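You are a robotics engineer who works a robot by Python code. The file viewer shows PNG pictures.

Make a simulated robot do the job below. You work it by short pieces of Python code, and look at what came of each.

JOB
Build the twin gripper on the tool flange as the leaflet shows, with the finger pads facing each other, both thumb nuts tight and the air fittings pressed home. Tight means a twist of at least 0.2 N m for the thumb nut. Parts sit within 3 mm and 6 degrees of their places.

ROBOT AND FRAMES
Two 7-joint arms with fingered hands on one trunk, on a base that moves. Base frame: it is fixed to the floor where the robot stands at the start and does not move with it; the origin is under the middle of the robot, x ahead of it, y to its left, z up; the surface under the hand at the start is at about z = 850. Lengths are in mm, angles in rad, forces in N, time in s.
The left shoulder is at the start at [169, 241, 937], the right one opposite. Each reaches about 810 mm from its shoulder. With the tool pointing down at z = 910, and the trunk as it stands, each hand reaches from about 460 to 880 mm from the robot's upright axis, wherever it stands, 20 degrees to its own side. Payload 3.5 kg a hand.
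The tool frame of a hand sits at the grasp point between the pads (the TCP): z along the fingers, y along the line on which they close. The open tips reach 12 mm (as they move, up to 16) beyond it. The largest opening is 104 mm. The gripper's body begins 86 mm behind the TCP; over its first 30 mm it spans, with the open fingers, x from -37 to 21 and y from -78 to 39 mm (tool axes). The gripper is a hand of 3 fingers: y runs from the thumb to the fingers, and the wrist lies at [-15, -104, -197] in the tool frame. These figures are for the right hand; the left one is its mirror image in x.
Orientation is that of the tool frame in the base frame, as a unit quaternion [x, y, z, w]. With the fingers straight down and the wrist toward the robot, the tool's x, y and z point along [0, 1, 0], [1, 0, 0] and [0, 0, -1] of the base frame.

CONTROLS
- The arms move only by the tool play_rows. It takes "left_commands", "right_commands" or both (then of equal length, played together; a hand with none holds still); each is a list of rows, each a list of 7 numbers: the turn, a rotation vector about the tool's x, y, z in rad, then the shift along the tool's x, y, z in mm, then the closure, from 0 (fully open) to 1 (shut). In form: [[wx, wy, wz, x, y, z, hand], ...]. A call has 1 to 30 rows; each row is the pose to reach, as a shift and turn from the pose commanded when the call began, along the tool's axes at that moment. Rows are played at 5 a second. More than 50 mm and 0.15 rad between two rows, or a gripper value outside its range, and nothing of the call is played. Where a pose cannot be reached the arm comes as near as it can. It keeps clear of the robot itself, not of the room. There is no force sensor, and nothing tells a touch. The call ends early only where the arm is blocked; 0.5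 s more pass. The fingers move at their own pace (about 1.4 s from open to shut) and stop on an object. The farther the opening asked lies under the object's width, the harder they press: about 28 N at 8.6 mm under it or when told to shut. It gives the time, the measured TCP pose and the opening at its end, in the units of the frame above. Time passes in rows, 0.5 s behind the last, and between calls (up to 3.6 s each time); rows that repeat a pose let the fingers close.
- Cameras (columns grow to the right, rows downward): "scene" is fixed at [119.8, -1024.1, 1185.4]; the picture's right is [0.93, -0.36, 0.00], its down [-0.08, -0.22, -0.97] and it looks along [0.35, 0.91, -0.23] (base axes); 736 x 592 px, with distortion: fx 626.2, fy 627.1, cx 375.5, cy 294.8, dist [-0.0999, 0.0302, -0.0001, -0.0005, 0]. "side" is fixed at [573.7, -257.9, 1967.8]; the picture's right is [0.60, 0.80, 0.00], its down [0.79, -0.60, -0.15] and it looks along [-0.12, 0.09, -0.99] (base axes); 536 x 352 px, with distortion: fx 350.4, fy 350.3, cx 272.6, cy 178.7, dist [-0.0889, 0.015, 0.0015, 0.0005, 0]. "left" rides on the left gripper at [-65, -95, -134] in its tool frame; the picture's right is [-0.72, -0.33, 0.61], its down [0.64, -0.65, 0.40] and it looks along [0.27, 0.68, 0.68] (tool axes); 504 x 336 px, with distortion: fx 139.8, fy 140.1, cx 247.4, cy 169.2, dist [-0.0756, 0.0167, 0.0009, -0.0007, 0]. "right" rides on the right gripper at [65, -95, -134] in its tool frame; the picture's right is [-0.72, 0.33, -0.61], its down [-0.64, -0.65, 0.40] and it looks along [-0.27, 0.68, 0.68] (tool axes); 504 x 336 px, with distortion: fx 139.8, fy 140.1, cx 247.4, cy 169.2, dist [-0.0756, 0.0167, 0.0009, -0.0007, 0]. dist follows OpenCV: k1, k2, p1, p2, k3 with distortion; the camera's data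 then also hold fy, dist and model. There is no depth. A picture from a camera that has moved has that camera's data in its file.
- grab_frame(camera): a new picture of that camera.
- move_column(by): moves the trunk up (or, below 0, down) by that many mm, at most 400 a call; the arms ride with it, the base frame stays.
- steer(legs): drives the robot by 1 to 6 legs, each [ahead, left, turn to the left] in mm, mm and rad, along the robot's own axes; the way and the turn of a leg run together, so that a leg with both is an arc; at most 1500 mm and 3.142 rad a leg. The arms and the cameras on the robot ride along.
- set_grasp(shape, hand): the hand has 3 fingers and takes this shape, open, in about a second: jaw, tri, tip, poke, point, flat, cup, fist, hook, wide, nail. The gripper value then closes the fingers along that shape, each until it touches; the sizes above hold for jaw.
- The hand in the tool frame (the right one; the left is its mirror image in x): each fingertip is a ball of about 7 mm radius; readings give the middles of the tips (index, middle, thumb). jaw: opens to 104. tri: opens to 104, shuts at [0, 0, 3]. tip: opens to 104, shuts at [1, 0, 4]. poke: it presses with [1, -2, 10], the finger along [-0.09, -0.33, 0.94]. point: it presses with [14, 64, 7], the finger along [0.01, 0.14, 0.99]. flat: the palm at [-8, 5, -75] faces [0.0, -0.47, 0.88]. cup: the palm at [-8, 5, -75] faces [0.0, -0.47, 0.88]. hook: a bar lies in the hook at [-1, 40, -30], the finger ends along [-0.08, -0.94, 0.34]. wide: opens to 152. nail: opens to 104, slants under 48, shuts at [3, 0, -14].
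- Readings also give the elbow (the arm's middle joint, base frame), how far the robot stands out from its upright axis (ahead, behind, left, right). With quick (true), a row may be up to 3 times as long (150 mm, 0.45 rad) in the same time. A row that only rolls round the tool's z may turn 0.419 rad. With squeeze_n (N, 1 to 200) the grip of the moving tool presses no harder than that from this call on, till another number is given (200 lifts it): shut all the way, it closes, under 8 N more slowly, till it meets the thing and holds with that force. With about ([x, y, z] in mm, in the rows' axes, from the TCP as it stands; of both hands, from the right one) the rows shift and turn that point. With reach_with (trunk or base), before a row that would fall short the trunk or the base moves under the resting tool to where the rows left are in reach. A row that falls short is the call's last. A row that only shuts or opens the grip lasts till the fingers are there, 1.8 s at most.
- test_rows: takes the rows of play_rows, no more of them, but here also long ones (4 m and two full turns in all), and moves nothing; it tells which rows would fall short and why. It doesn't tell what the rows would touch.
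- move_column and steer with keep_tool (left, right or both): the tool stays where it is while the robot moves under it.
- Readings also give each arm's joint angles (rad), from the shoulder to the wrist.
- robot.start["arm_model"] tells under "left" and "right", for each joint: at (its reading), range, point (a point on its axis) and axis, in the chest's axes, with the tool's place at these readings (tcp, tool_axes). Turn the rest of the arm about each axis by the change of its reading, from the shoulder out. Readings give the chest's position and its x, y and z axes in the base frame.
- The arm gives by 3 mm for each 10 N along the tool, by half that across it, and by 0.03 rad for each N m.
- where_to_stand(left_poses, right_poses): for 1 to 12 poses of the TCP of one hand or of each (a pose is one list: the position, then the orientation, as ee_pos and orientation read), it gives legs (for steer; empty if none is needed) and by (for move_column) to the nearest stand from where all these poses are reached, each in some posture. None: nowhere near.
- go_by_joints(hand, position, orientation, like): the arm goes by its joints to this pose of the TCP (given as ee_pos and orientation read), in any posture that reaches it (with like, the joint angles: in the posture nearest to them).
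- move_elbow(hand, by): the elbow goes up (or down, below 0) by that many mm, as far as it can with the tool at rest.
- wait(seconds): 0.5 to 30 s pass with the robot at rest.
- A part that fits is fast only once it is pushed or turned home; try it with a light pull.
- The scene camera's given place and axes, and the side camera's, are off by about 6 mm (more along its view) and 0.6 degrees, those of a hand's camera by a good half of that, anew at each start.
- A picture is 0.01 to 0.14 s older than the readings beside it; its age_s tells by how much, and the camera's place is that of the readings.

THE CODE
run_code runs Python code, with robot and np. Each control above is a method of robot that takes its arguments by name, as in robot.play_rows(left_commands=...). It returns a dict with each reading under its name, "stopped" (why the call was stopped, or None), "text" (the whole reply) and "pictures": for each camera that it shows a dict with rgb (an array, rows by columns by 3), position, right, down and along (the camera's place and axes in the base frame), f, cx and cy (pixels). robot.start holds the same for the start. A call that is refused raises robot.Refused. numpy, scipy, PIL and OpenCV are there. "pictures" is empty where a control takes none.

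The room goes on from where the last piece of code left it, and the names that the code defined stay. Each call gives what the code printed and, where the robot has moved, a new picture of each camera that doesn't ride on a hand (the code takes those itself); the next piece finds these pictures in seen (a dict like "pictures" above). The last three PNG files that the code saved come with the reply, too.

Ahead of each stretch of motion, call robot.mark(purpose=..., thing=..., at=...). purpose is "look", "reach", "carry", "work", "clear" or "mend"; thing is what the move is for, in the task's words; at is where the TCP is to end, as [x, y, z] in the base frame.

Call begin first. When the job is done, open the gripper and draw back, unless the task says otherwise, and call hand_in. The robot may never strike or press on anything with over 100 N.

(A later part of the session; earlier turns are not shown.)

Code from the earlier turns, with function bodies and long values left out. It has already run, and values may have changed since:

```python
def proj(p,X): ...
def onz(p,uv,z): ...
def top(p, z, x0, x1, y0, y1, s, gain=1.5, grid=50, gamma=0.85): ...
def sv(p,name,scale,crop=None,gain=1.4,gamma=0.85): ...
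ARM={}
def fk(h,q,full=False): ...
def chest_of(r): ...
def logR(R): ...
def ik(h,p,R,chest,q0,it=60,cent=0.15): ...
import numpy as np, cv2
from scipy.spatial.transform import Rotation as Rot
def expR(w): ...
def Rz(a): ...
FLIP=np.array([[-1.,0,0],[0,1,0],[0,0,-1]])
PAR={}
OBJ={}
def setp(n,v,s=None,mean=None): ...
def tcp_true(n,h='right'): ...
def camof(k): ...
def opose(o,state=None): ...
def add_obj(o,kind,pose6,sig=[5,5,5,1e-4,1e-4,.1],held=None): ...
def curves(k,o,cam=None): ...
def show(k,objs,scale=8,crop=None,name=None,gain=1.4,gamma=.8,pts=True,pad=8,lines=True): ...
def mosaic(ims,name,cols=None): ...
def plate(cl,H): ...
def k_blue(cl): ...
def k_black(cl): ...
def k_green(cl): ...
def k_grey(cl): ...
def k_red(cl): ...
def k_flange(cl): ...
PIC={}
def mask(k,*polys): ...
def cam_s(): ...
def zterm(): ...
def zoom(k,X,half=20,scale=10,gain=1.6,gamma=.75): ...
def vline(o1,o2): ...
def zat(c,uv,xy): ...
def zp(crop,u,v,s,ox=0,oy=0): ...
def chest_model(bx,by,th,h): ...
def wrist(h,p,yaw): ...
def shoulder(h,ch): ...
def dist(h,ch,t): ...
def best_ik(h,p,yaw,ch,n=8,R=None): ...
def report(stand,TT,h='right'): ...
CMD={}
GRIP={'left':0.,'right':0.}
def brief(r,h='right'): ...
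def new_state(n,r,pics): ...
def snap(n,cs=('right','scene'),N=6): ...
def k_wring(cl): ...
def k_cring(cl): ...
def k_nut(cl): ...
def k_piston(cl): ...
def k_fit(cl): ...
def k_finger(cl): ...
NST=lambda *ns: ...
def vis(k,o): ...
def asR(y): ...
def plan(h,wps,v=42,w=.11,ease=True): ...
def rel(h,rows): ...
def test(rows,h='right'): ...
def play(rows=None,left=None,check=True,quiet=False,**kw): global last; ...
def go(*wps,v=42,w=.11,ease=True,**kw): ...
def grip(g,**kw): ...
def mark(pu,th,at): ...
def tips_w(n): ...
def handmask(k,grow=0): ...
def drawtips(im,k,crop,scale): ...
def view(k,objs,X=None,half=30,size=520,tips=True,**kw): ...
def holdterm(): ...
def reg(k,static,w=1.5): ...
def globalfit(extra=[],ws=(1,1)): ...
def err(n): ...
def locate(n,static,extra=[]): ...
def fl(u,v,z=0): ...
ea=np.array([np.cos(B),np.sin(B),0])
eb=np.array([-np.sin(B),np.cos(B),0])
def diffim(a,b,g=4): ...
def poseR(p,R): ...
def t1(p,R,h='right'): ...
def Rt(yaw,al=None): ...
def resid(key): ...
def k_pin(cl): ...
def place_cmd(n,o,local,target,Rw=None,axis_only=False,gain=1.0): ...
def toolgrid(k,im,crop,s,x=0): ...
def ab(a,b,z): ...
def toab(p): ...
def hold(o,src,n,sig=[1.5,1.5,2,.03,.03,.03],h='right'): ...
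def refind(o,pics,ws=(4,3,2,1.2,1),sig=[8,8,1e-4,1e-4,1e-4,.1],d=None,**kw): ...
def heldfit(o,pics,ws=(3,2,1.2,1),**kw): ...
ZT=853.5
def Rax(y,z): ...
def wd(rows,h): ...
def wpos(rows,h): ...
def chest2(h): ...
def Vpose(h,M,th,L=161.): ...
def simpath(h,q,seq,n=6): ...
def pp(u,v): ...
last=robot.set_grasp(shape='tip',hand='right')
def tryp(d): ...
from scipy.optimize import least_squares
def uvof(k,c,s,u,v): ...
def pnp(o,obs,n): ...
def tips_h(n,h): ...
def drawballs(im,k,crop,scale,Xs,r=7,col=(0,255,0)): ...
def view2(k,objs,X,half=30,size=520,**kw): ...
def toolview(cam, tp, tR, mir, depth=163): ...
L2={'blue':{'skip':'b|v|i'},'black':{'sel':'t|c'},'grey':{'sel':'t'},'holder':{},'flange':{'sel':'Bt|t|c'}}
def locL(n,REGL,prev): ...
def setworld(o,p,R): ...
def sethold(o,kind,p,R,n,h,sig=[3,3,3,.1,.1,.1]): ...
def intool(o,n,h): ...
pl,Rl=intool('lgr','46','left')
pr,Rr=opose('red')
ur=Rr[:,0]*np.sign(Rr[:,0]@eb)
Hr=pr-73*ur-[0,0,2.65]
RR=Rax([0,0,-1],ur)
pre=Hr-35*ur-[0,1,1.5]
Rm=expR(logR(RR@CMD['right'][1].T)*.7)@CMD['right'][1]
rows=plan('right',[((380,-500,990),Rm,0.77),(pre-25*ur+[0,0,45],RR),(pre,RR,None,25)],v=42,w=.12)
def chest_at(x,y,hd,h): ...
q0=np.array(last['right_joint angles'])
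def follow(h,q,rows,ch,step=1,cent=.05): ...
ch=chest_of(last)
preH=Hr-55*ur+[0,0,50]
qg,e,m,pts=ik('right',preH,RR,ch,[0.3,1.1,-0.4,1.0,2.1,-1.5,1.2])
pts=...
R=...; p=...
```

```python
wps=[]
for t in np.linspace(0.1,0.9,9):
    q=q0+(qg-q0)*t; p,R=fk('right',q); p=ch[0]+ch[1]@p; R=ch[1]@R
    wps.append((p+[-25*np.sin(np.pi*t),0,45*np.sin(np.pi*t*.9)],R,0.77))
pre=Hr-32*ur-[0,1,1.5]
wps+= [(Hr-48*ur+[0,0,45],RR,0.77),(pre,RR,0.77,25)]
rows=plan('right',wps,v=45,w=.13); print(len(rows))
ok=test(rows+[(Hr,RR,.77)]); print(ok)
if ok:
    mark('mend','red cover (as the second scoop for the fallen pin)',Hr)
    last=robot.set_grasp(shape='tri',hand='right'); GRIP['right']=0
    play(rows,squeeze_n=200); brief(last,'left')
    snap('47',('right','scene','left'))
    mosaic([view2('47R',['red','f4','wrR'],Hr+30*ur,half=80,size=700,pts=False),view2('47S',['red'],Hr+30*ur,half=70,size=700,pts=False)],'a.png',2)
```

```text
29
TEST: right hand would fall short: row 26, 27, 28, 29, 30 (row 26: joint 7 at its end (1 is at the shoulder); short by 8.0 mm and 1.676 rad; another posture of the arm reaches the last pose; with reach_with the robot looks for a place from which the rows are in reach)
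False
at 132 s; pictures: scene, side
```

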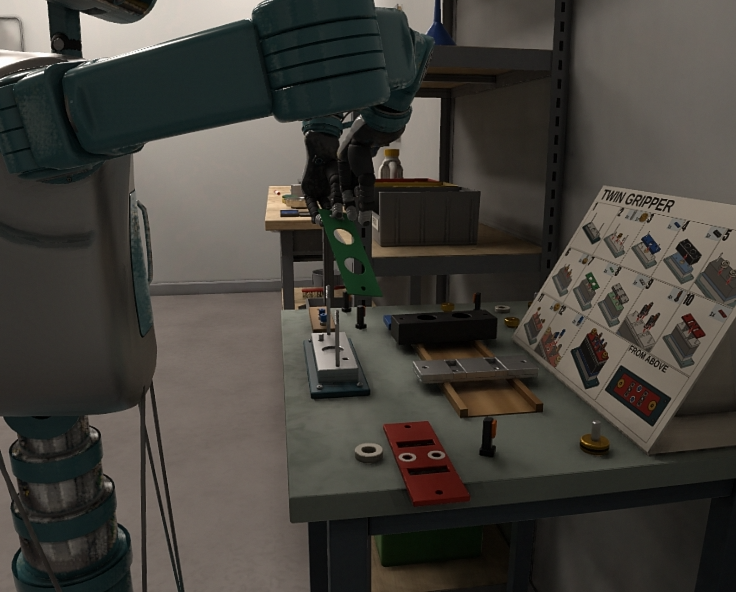

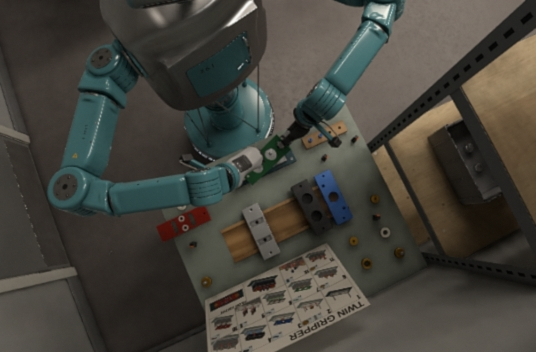

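```python
preH=Hr-45*ur+[0,0,120]
qg,e,m,pts=ik('right',preH,RR,ch,[0.3,1.1,-0.4,1.0,2.1,-1.5,1.2]); print(qg.round(2),e,pts[3].round())
for t in np.linspace(0,1,6):
    q=q0+(qg-q0)*t; p,R,pts,_=fk('right',q,True); p=ch[0]+ch[1]@p; print(p.round(),end=' ')
mark('mend','red cover (as the second scoop for the fallen pin)',Hr)
last=robot.go_by_joints(hand='right',position=preH.tolist(),orientation=Rot.from_matrix(RR).as_quat().tolist(),like=qg.tolist())
CMD['right']=(preH.copy(),RR.copy()); brief(last); brief(last,'left')
```

```text
[ 0.17  1.28  0.    1.06  2.18 -1.73  1.31] 3.06111178766429e-13 [  78. -628. 1117.]
[ 411. -214. 1083.] [ 426. -251. 1071.] [ 436. -316. 1047.] [ 431. -403. 1016.] [ 406. -499.  988.] [ 364. -592.  976.] t=135.1 stop=None pos=[ 364.9 -590.5  975. ] yaw=0.484 tilt=[0.207 0.978] gap=34.6 tips=[[0.2, 24.1, 3.7], [-9.4, -4.6, -46.8], [0.2, -23.6, 2.9]]
  q=[0.173, 1.272, 0.005, 1.061, 2.178, -1.73, 1.314] elbow=[76.9, -626.4, 1114.4] chest=[27.3, -98.3, 1205.5] base=[-18.1, -97.9, -0.001]
  read-cmd=[ 0.5  1.8 -0.5] rot=[ 0.002 -0.004  0.001]
t=135.1 stop=None pos=[ 411.3 -108.4 1069.8] yaw=2.047 tilt=[ 0.004 -0.807] gap=0.0 tips=[[-9.3, 3.8, 4.5], [8.8, 4.5, 3.0], [0.1, -5.4, 2.2]]
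  q=[1.991, 0.45, -1.721, 1.751, 2.1, -1.267, 3.004] elbow=[321.1, 245.2, 1280.8] chest=[27.3, -98.3, 1205.5] base=[-18.1, -97.9, -0.001]
  read-cmd=[-0.6 -0.   2. ] rot=[-0.003 -0.002  0.001]
at 135 s; pictures: scene, side
```

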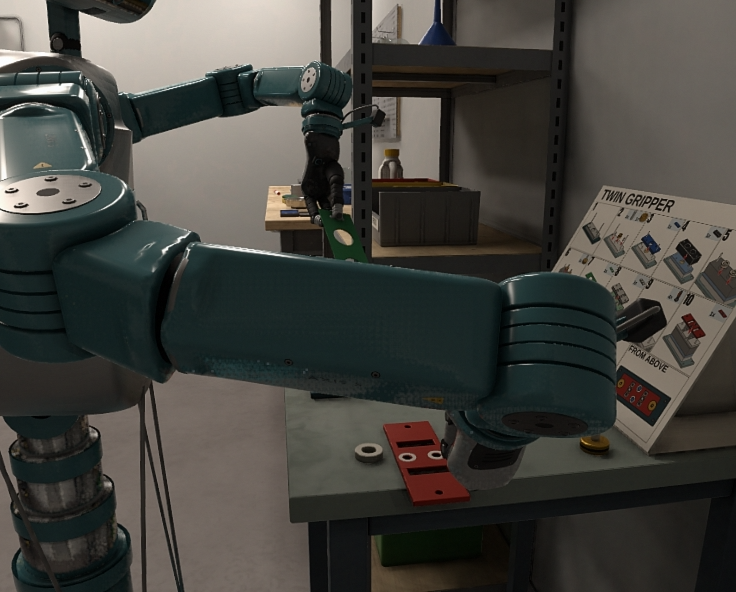

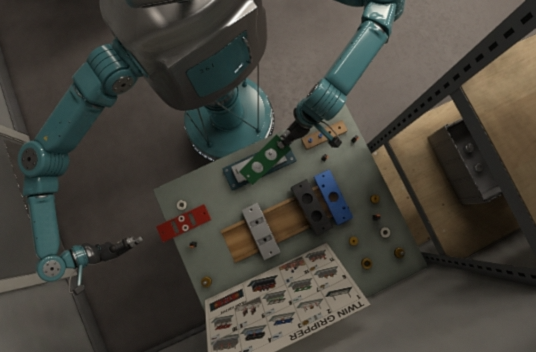

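```python
pre=Hr-30*ur-[0.5,1.5,0]
rows=plan('right',[(pre-8*ur+[0,0,30],RR,0.77),(pre,RR,0.77,20)],v=35)
if test(rows+[(Hr,RR,.77)]):
    last=robot.set_grasp(shape='tri',hand='right'); GRIP['right']=0
    play(rows,squeeze_n=200)
    snap('47',('right','scene','left'))
    mosaic([view2('47R',['red','f4','wrR'],Hr+30*ur,half=80,size=700,pts=False),view2('47S',['red'],Hr+30*ur,half=70,size=700,pts=False)],'a.png',2)
```

```text
t=138.2 stop=None pos=[ 366.9 -578.7  854.4] yaw=0.142 tilt=[0.205 0.979] gap=24.8 tips=[[9.3, 17.5, 3.9], [-9.0, 18.7, 3.3], [-0.1, -18.8, 2.4]]
  q=[0.389, 1.021, -0.185, 0.749, 1.948, -1.7, 1.068] elbow=[114.4, -589.1, 1051.8] chest=[27.1, -98.4, 1205.5] base=[-18.1, -97.9, -0.001]
  read-cmd=[-0.1  0.5 -1.1] rot=[ 0.001 -0.006  0.002]
  TEXT: right joints allow a turn about the tool's z of: [0.175, -1.571]
state 47 est-cmd [-0.45  0.43 -1.46] [ 0.001 -0.005  0.004]
at 138 s; pictures: scene, side, a.png
```

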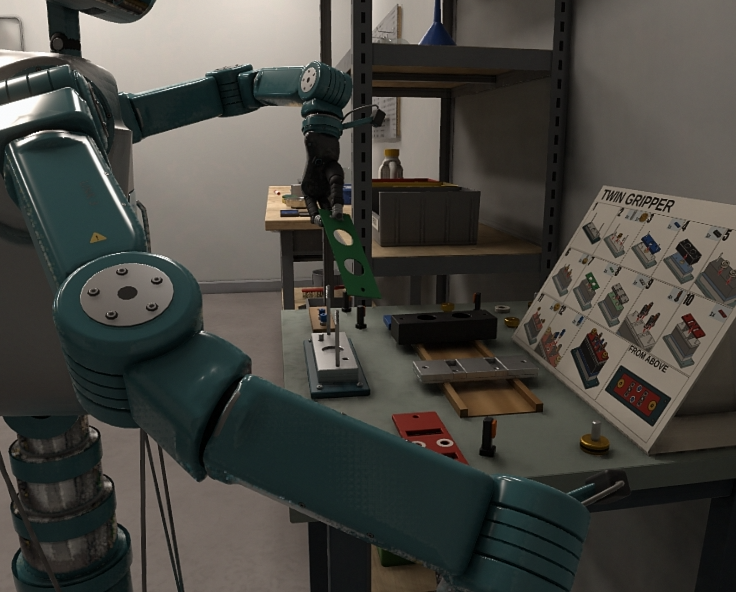

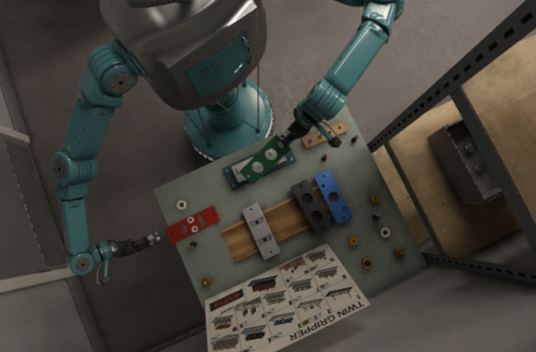

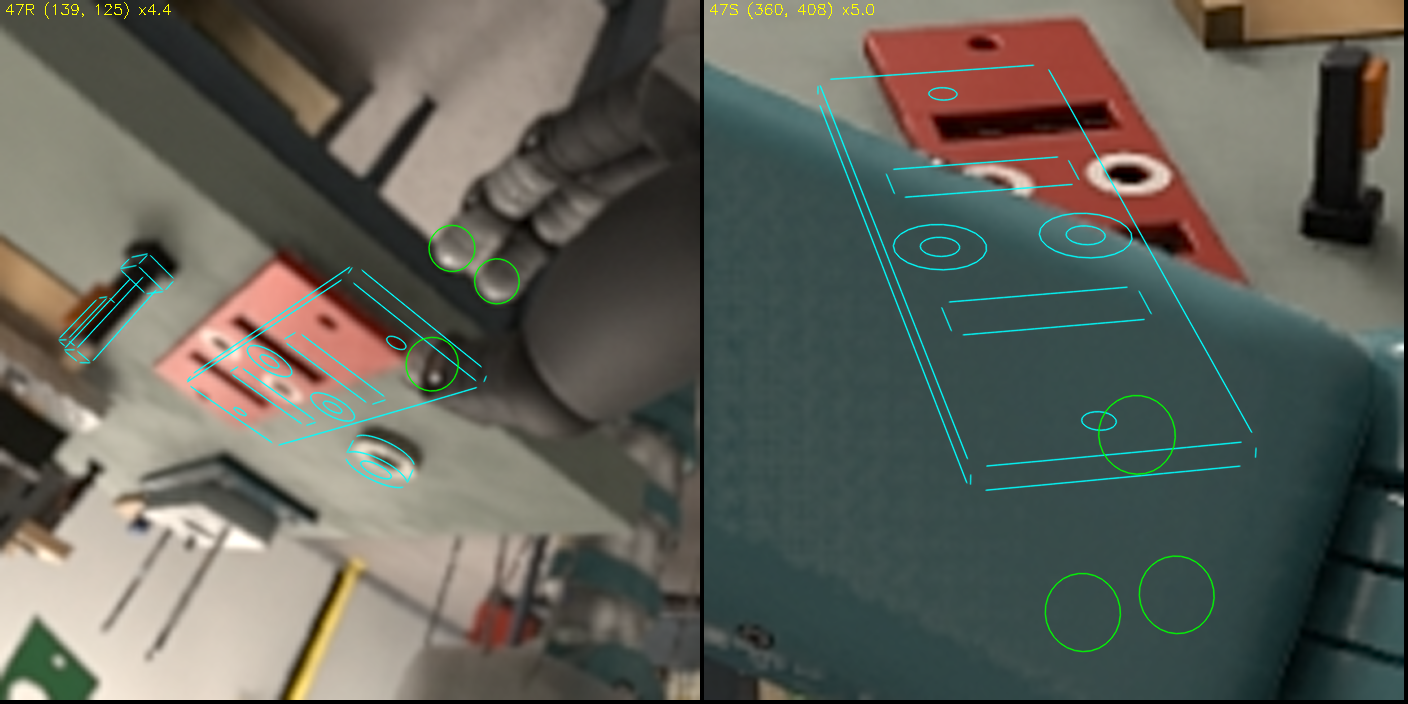

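```python
def click_fit(o,obs,free=(0,1,5),n=None):
    v0=PAR['o:'+o].copy()
    def f(x):
        v=v0.copy(); v[list(free)]=x; PAR['o:'+o]=v; p,R=opose(o,n); return np.concatenate([proj(camof(k),p+R@np.array(l,float))[0]-uv for k,uv,l in obs])
    r=least_squares(f,v0[list(free)]); f(r.x); print(PAR['o:'+o],r.fun.round(1))
red_old=PAR['o:red'].copy()
click_fit('red',[('47S',uvof('',(360,408),5,982-704,42),(73,0,0)),('47S',uvof('',(360,408),5,1130-704,174),(0,-16,0)),('47S',uvof('',(360,408),5,1084-704,18),(85,-28,0))])
refind('red',['47S'],sel='t\\+x|h\\+|t-y',ws=(1.5,1))
print(toab(PAR['o:red'][:3]),'moved',(PAR['o:red']-red_old)[:2]@np.array([ea[:2],eb[:2]]).T)
setp('n:47:right',np.zeros(6),[3,3,3,.003,.003,.003])
locate('47',{'red':{'sel':'t|h|b-x'},'flange':{'sel':'t-x|Bt-x|Bt\\+y|Bb|s.s'},'wrR':{},'f4':{}})
locL('47',L2,'46')
heldfit('lgr',['47L','47S'],ws=(4,3,2,1.5,1),skip='i|b|v')
pl,Rl=intool('lgr','47','left'); print(pl,Rl,'hole',pl+73*Rl[:,0]-Rl[:,2])
mosaic([view2('47R',['red','f4','wrR','flange'],Hr+30*ur,half=90,size=700,pts=True),view2('47S',['red'],Hr+100*ur,half=70,size=700,pts=True),view2('47L',['lgr'],tcp_true('47','left')[0],half=60,size=600),view2('47S',['lgr'],opose('lgr','47')[0],half=60,size=600)],'a.png',2)
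```

```text
[ 410.578 -455.614  858.134    0.       0.       1.374] [ 0.5  0.3 -0.1  0.1 -0.4 -0.5]
red [ 409.951 -455.532  858.134    0.       0.       1.374] [ 497.5 -357.9  858.1] [0.09 0.19 0.   0.   0.   0.  ]
[ 497.5 -357.9  858.1] moved [16.099 25.376]
true 47 [ 366.82 -580.82  853.92] true-cmd [-0.14 -1.66 -1.56] [ 0.011 -0.007  0.004] n [ 0.31 -2.09 -0.1 ] sd [0.2  0.69 0.41]
left n [ 0.161 -1.26   2.166 -0.001  0.005 -0.001] [0.32 0.21 0.23]
lgr [  1.872   0.887 -72.784   1.587  -0.03   -4.713] [0.063 0.056 0.101 0.001 0.005 0.004]
[-1.872  0.887 72.784] [[ 0.018  1.     0.019]
 [-0.016  0.019 -1.   ]
 [-1.     0.018  0.016]] hole [-0.551  0.716 -0.211]
at 138 s; pictures: a.png
```

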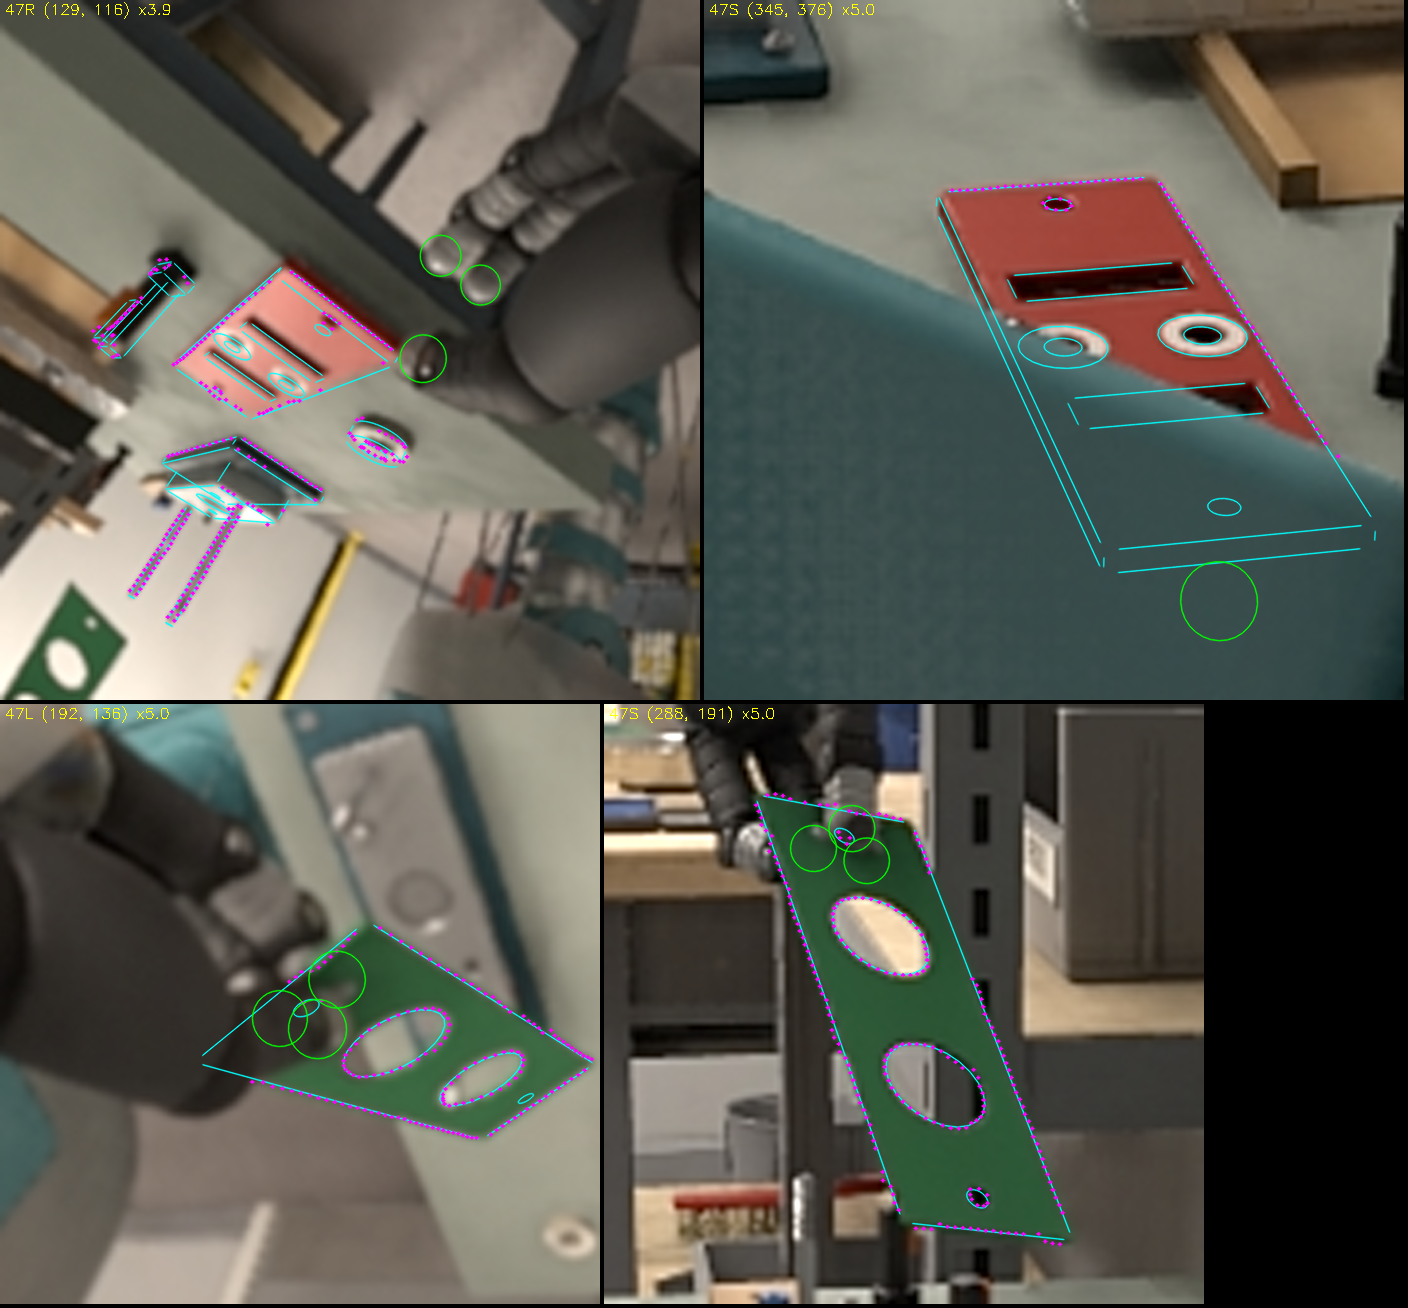

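```python
setp('n:47:right',np.zeros(6),[3,3,3,.003,.003,.003])
im=show('47R',['red','f4','wrR','flange'],scale=9,crop=(145,165,265,285),pts=False,gain=1.1); im2=sv(PIC['47R'],None,9,(145,165,265,285),1.1,.9)
mosaic([im,im2],'a.png')
print(list(curves('47R','red',camof('47R'))[0].keys()))
```

```text
['t+y', 't-x', 't-y', 't+x', 'b-x', 'b-y', 'v+x-y', 'v-x+y', 'i-x-y', 'h+', 'h-', 'sA+y', 'sA-x', 'sA-y', 'sA+x', 'sB+y', 'sB-x', 'sB-y', 'sB+x', 'po+', 'pi+', 'po-', 'pi-']
at 138 s; pictures: none, as the robot has not moved
```

```python
im=show('47R',['red','f4','wrR','flange'],scale=6.5,crop=(145,165,265,285),pts=False,gain=1.1); im2=sv(PIC['47R'],None,6.5,(145,165,265,285),1.1,.9)
mosaic([im,im2],'b.png')
```

```text
at 138 s; pictures: b.png
```

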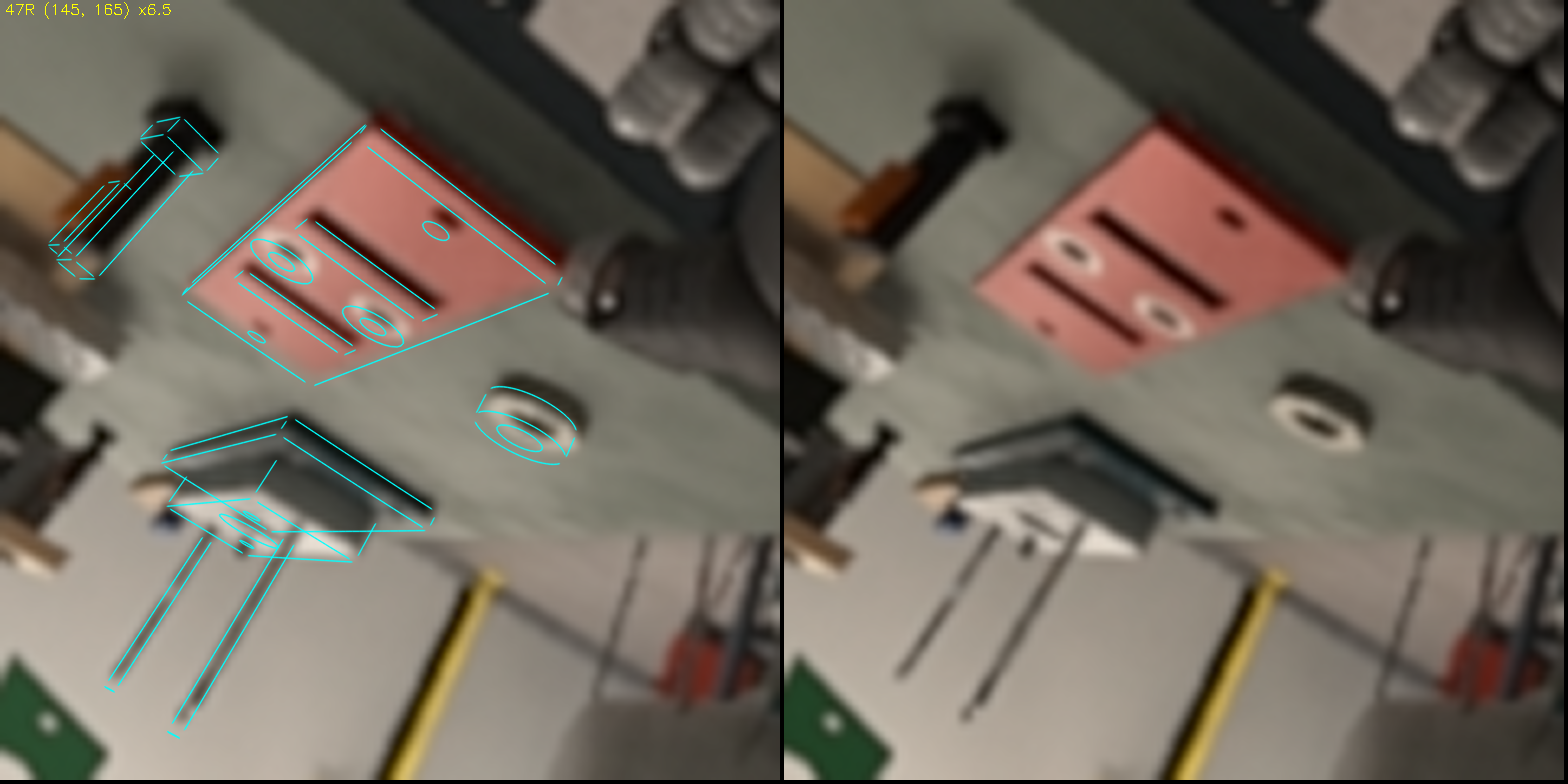

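```python
PAR['n:47:right'][:3]=[0,0,4]
RDREG={'red':{'sel':'t|h|b-x|po'},'flange':{'sel':'t-x|Bt-x|Bt\\+y|Bb|s.s'},'wrR':{}}
locate('47',RDREG)
pr,Rr=opose('red'); ur=Rr[:,0]*np.sign(Rr[:,0]@eb); Hr=pr-73*ur-[0,0,2.65]
tp,tR=tcp_true('47'); print('hole in tool',tR.T@(Hr-tp))
# bench edge points
for uv in [(260,25),(330,82),(640,335),(760,440)]:
    print(toab(np.ravel(onz(camof('47R'),uvof('',(145,165),6.5,*uv),ZT))))
im=show('47R',['red','f4','wrR','flange'],scale=6.5,crop=(145,165,265,285),pts=False,gain=1.1)
im2=top(camof('47R'),ZT,340,480,-600,-480,6,gain=1.3,grid=20)
mosaic([im,im2],'b.png')
```

```text
true 47 [ 367.82 -581.46  859.93] true-cmd [ 0.85 -2.3   4.44] [-0.004 -0.002  0.007] n [ 1.3  -2.73  5.91] sd [0.16 0.66 0.38]
hole in tool [16.366  4.286 58.83 ]
[ 559.  -438.   853.5]
[ 539.8 -437.8  853.5]
[ 441.6 -434.5  853.5]
[ 391.  -428.8  853.5]
at 138 s; pictures: b.png
```

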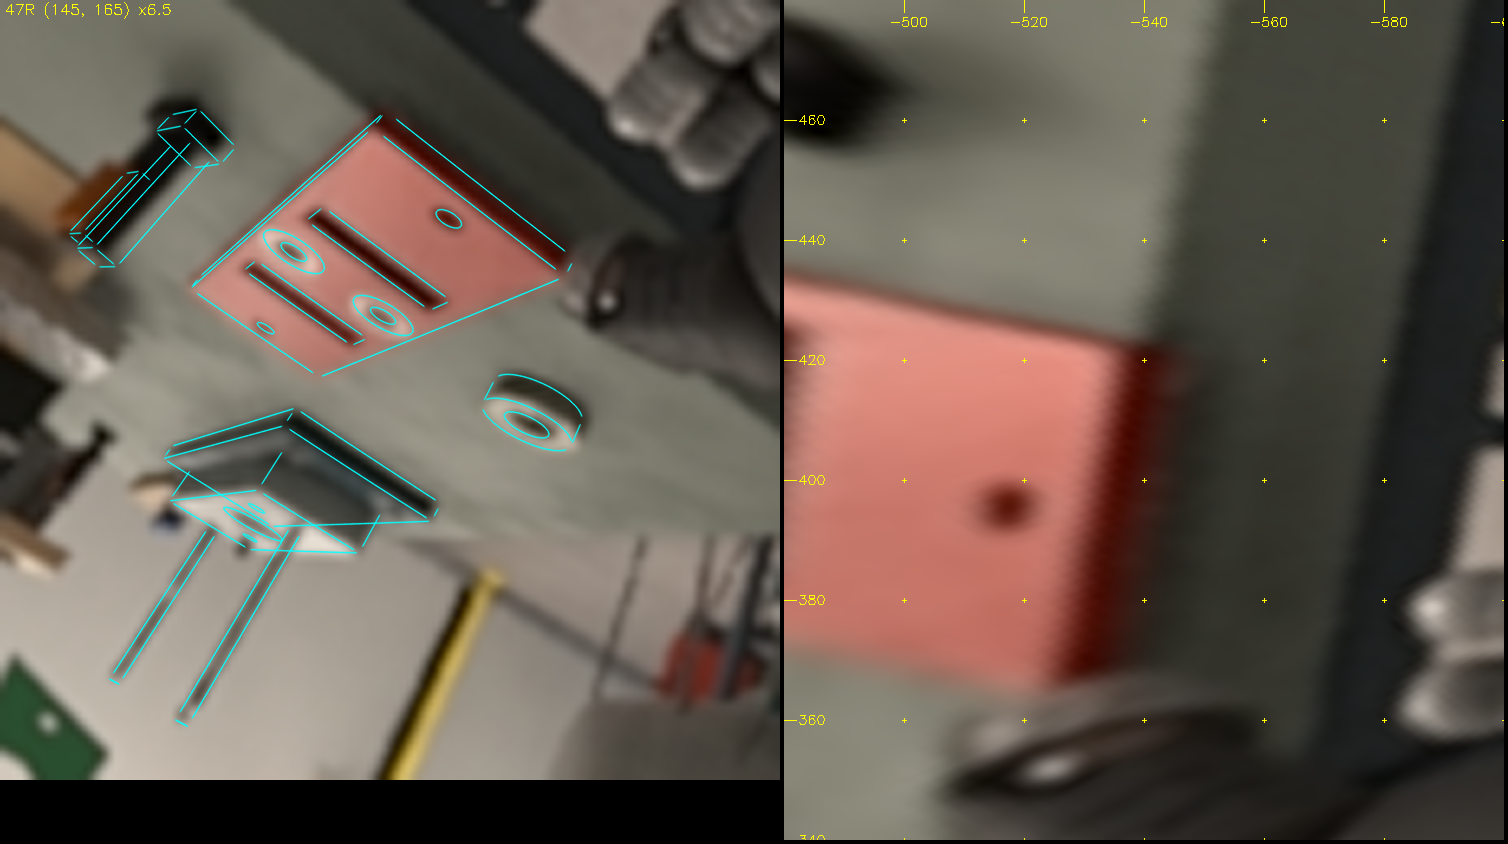

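```python
def Rtilt(u,phi): return Rax(-np.sin(phi)*u-np.cos(phi)*np.array([0,0,1.]),np.cos(phi)*u-np.sin(phi)*np.array([0,0,1.]))
RT=Rtilt(ur,0.5); th_l=np.array([0,-25.3,2.7]); e=err('47')
Htop=pr-73*ur
T=Htop+[0,0,7.5+8]-RT@th_l-e
print(T,CMD['right'][0])
mark('mend','red cover (draw it out over the edge again)',T-[0,0,10])
go((T-14*ur+[0,0,4],RT,0.65),(T,RT,None,7),v=10,w=.07)
snap('48'); setp('n:48:right',np.zeros(6),[3,3,3,.003,.003,.003]); PAR['n:48:right'][:]=PAR['n:47:right']
locate('48',RDREG)
tp,tR=tcp_true('48'); th=tips_h('48','right'); print('thumb-hole',toab(th[2])-toab(Htop),'fingers',[toab(t) for t in th[:2]])
mosaic([view2('48R',['red','f4','wrR','flange'],Htop,half=70,size=700,pts=False,gain=1.1),view2('48S',['red'],Htop,half=70,size=700,pts=False)],'a.png')
```

```text
[ 391.946 -539.037  848.281] [ 366.962 -579.163  855.484]
t=140.8 stop=None pos=[ 391.1 -537.8  849.3] yaw=-1.774 tilt=[0.169 0.861] gap=32.4 tips=[[7.9, 26.1, 4.1], [-9.3, 26.0, 3.7], [0.7, -25.9, 3.0]]
  q=[0.211, 1.213, -0.236, 1.449, 1.66, -1.344, 1.646] elbow=[83.8, -616.2, 1095.2] chest=[27.2, -98.4, 1205.5] base=[-18.1, -97.9, -0.001]
  read-cmd=[-0.8  1.2  1. ] rot=[0.001 0.004 0.002]
  TEXT: right joints allow a turn about the tool's z of: [1.047, -2.443]
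state 48 est-cmd [-0.39  1.46  0.72] [0.001 0.004 0.002]
true 48 [ 392.79 -538.28  852.19] true-cmd [0.84 0.76 3.91] [-0.007  0.013  0.004] n [ 1.23 -0.7   3.19] sd [0.1  0.22 0.26]
thumb-hole [ 0.2  3.8 15.2] fingers [array([ 506.1, -451.4,  827.3]), array([ 489. , -452. ,  827.8])]
at 141 s; pictures: scene, side, a.png
```

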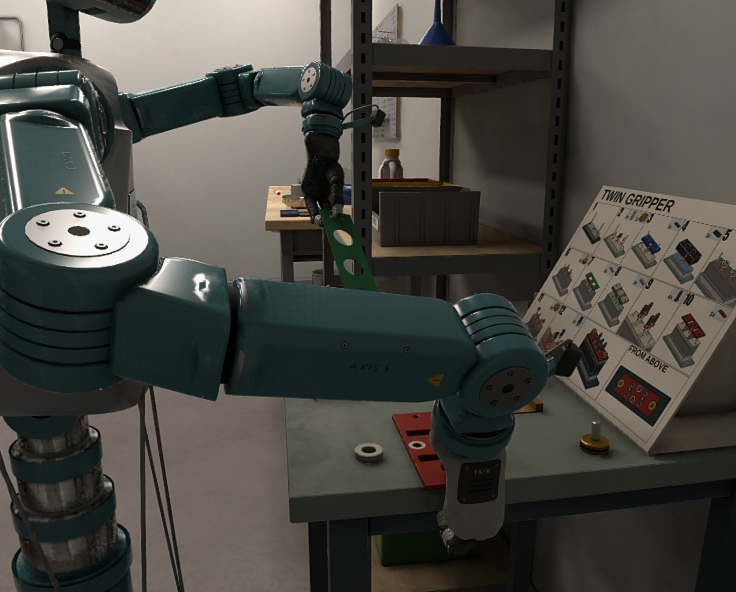

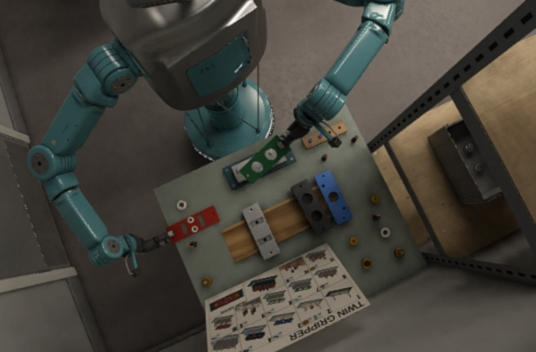

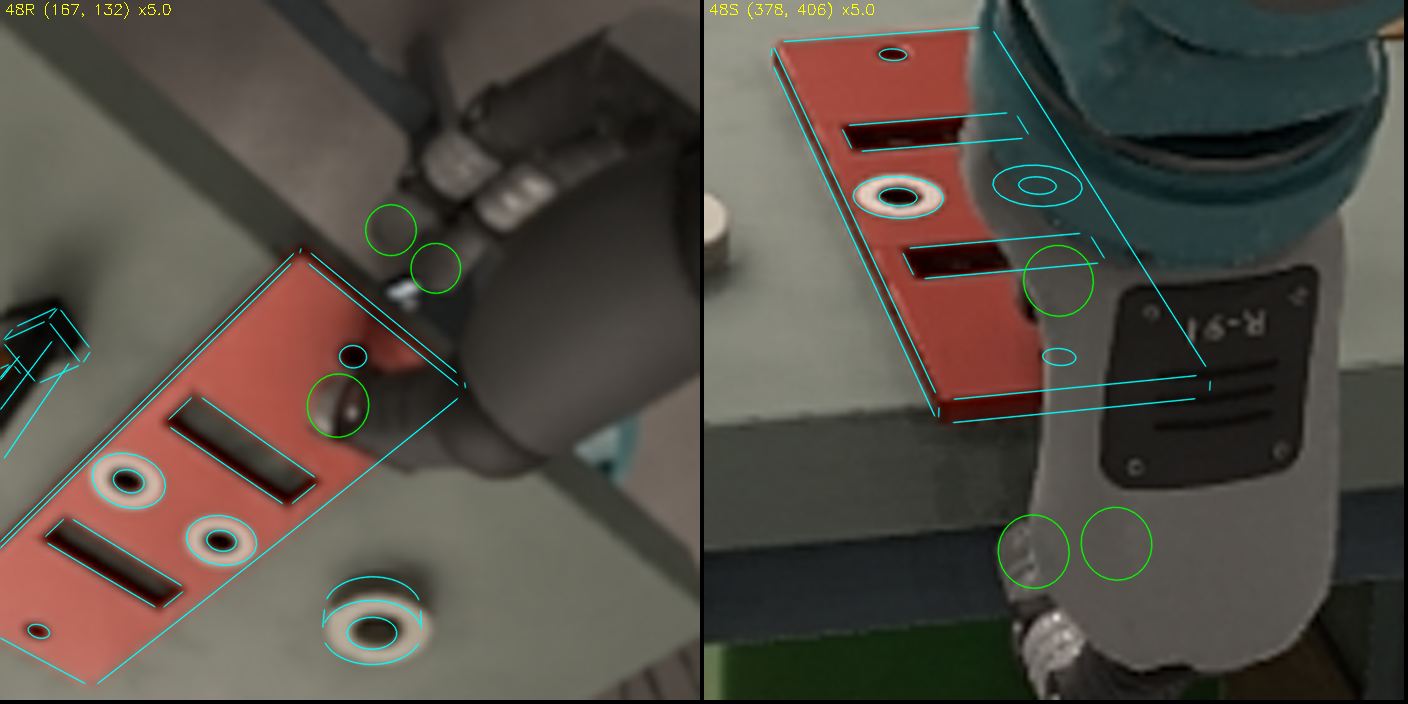

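```python
p0=CMD['right'][0]; P1=p0-2.8*ur-[0,0,10.2]
mark('mend','red cover (draw it out over the edge again)',P1-26*ur)
go((P1,RT,None,5),(P1-26*ur,RT,None,6),ease=False)
snap('49'); setp('n:49:right',np.zeros(6),[3,3,3,.003,.003,.003]); PAR['n:49:right'][:]=PAR['n:48:right']
PAR['o:red'][:3]-=25*ur
mosaic([view2('49R',['red','f4','wrR','flange'],Htop,half=70,size=700,pts=False,gain=1.1),view2('49S',['red'],Htop,half=70,size=700,pts=False)],'a.png')
```

```text
t=142.7 stop=None pos=[ 387.  -567.3  838.4] yaw=-1.775 tilt=[0.169 0.863] gap=36.4 tips=[[7.9, 26.1, 4.1], [-9.3, 26.0, 3.7], [-0.1, -26.1, 2.8]]
  q=[0.229, 1.199, -0.234, 1.326, 1.672, -1.37, 1.529] elbow=[84.4, -618.2, 1090.5] chest=[27.1, -98.1, 1205.5] base=[-18.1, -97.9, -0.001]
  read-cmd=[ 0.7 -0.   0.3] rot=[0.004 0.004 0.002]
  TEXT: right joints allow a turn about the tool's z of: [0.873, -2.094]
state 49 est-cmd [-0.07 -0.03  0.74] [0.003 0.004 0.002]
at 143 s; pictures: scene, side, a.png
```

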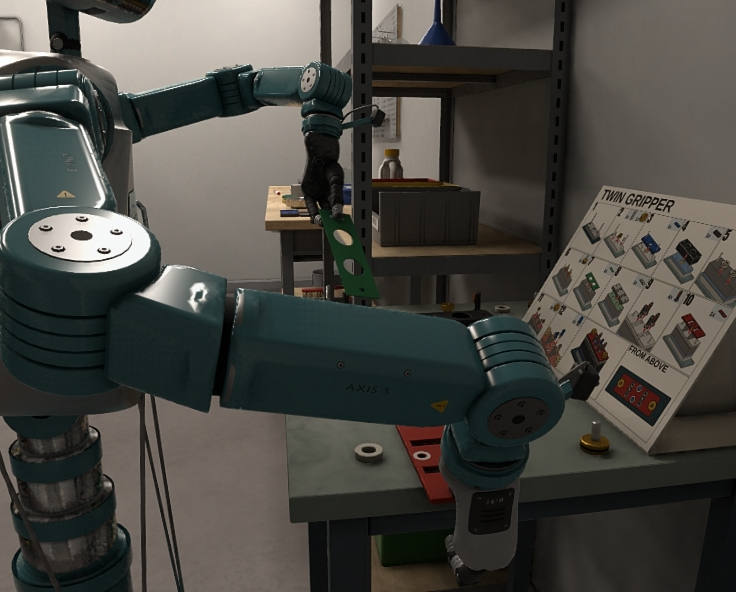

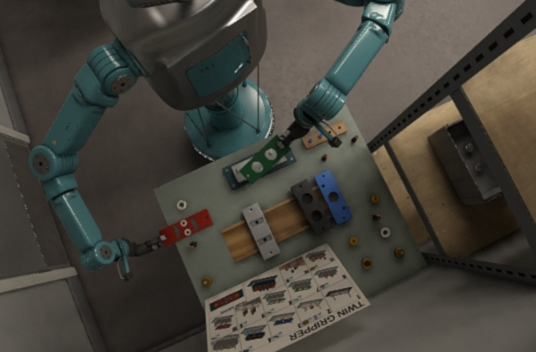

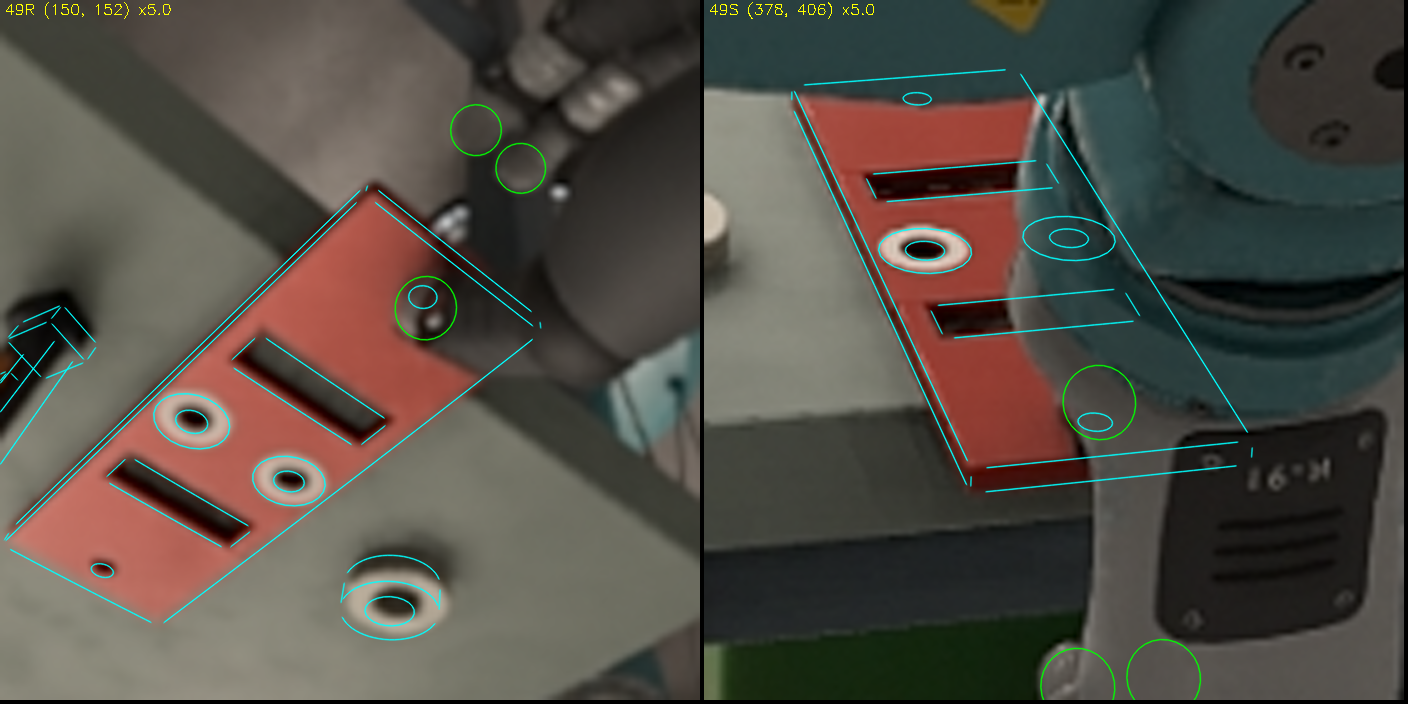

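```python
pr,Rr=opose('red'); Hr=pr-73*ur-[0,0,2.65]; RR=Rtilt(ur,0.0)
T=Hr-1*ur-np.array([.85,-2.0,4.4])
mark('mend','red cover (as the second scoop for the fallen pin)',T)
p0=CMD['right'][0]
go((p0+[0,0,6],RT,None,6),(T,RR,0.77),v=10,w=.07)
snap('50'); setp('n:50:right',np.zeros(6),[3,3,3,.003,.003,.003]); PAR['n:50:right'][:]=PAR['n:47:right']
setp('o:red',PAR['o:red'],[3,3,1e-3,1e-4,1e-4,.05]); 
RDREG={'red':{'sel':'t|h|b-x|po|s'},'flange':{'sel':'t-x|Bt-x|Bt\\+y|Bb|s.s'},'wrR':{}}
locate('50',RDREG,extra=['red'])
pr,Rr=opose('red'); ur=Rr[:,0]*np.sign(Rr[:,0]@eb); Hr=pr-73*ur-[0,0,2.65]; tp,tR=tcp_true('50'); print('hole in tool',tR.T@(Hr-tp),logR(tR@Rtilt(ur,0).T))
mosaic([view2('50R',['red','f4','wrR','flange'],Hr+20*ur,half=70,size=700,pts=False,gain=1.1),view2('50S',['red'],Hr+40*ur,half=70,size=700,pts=False)],'a.png')
```

```text
t=145.0 stop=None pos=[ 389.7 -549.9  852.1] yaw=-0.563 tilt=[0.197 0.98 ] gap=24.2 tips=[[9.5, 18.8, 3.6], [-9.1, 18.9, 4.2], [0.7, -20.1, 2.7]]
  q=[0.398, 0.983, -0.187, 0.846, 1.92, -1.646, 1.157] elbow=[117.5, -587.7, 1046.8] chest=[27.1, -98.4, 1205.5] base=[-18.1, -97.9, -0.001]
  read-cmd=[0.  0.7 1. ] rot=[-0.003 -0.005 -0.001]
  TEXT: right joints allow a turn about the tool's z of: [0.349, -1.745]
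state 50 est-cmd [-0.67  0.83  0.6 ] [-0.003 -0.004 -0.001]
true 50 [ 390.16 -545.85  855.48] true-cmd [0.46 4.76 4.39] [-0.01  -0.002  0.004] n [1.13 3.93 3.8 ] sd [0.41 0.75 0.37]
hole in tool [-0.251  0.007 -1.42 ] [-0.01  -0.002  0.002]
at 145 s; pictures: scene, side, a.png
```

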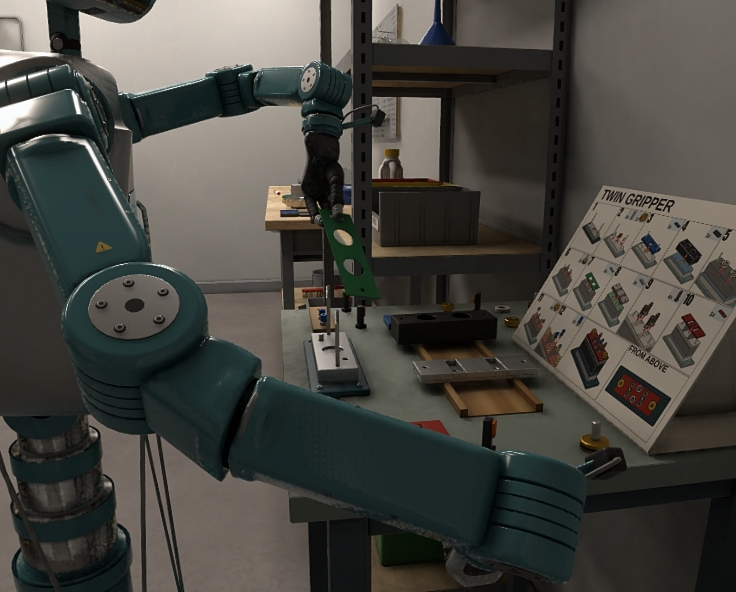

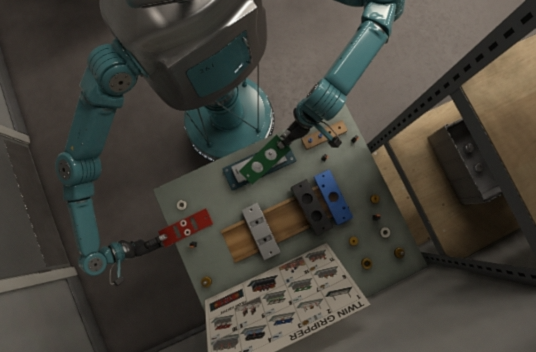

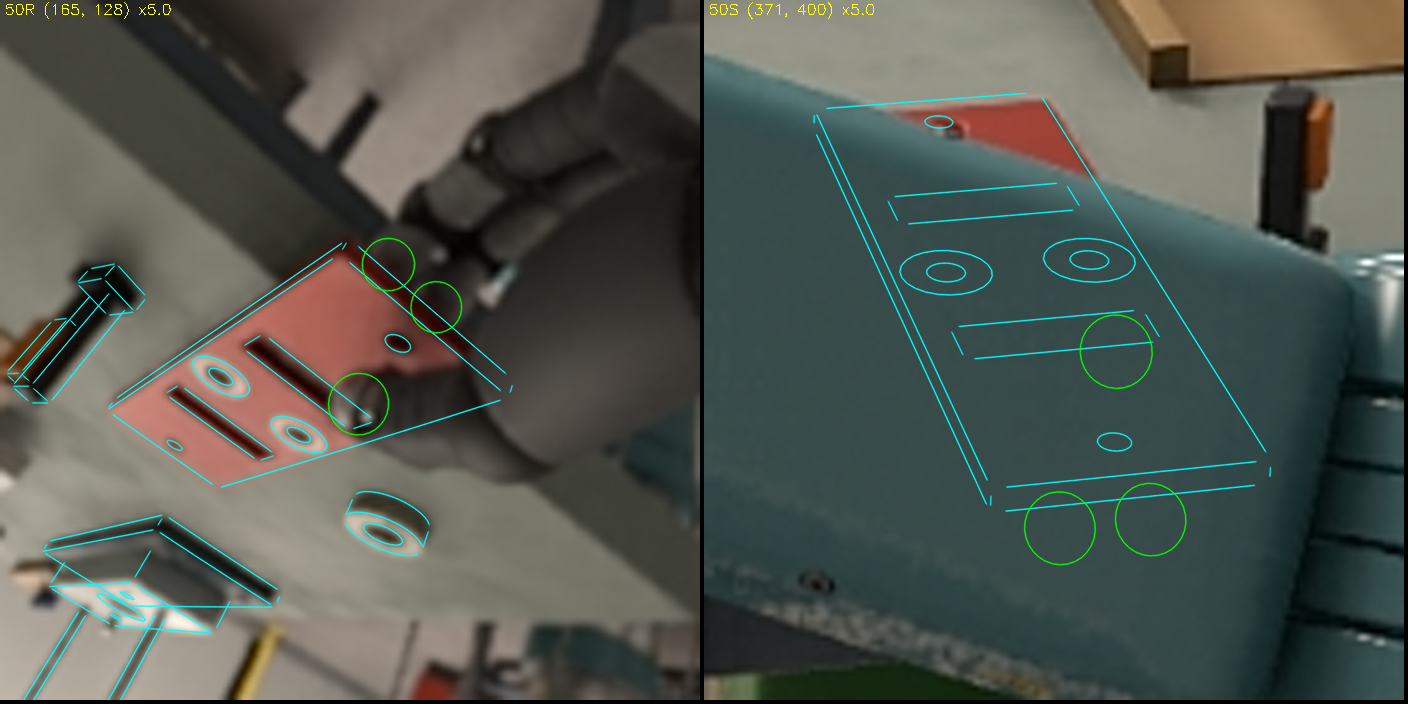

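```python
p0,R0=CMD['right']; T=p0-1.8*ur
play([(T,R0,.77),(T,R0,1.0),(T,R0,1.0)],check=False)
mark('mend','red cover (as the second scoop for the fallen pin)',T+[0,0,120])
go((T+[0,0,20],R0,None,6),(T+[0,0,120]+15*ur,Rtilt(ur,0.45),None,14),w=.06)
snap('51',('right','scene','left')); setp('n:51:right',np.zeros(6),[3,3,3,.003,.003,.003]); PAR['n:51:right'][:]=PAR['n:48:right']
sethold('rred',OBJ['red']['kind'],pr,Rr,'50','right')
tp=tcp_true('51')[0]
mosaic([view2('51R',['rred','f4','wrR','flange'],tp+40*ur,half=90,size=700,pts=False,gain=1.1),view2('51S',['rred'],tp+40*ur,half=100,size=700,pts=False)],'a.png')
```

```text
t=147.0 stop=None pos=[ 390.  -551.7  851.5] yaw=-0.422 tilt=[0.198 0.98 ] gap=1.1 tips=[[3.2, 5.7, 2.7], [-8.7, 6.0, 4.0], [0.3, -7.2, 1.9]]
  q=[0.412, 0.983, -0.192, 0.826, 1.915, -1.655, 1.147] elbow=[121.8, -586.1, 1046.7] chest=[27.2, -98.3, 1205.5] base=[-18.1, -97.9, -0.001]
  read-cmd=[0.7 0.7 0.4] rot=[-0.002 -0.004 -0.003]
  TEXT: right joints allow a turn about the tool's z of: [0.349, -1.571]
t=150.0 stop=None pos=[ 393.1 -536.5  971.4] yaw=-1.764 tilt=[0.175 0.885] gap=0.1 tips=[[7.8, 5.9, 3.2], [-9.0, 4.5, 3.7], [0.3, -7.2, 1.9]]
  q=[0.131, 1.442, -0.044, 1.574, 1.911, -1.445, 1.731] elbow=[73.8, -641.0, 1164.7] chest=[25.8, -99.3, 1206.8] base=[-18.1, -97.9, -0.001]
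  read-cmd=[0.8 1.2 0.3] rot=[ 0.003 -0.001  0.001]
  TEXT: right joints allow a turn about the tool's z of: [0.873, -2.967]
state 51 est-cmd [0.08 0.96 0.21] [ 0.003 -0.     0.002]
at 150 s; pictures: scene, side, a.png
```

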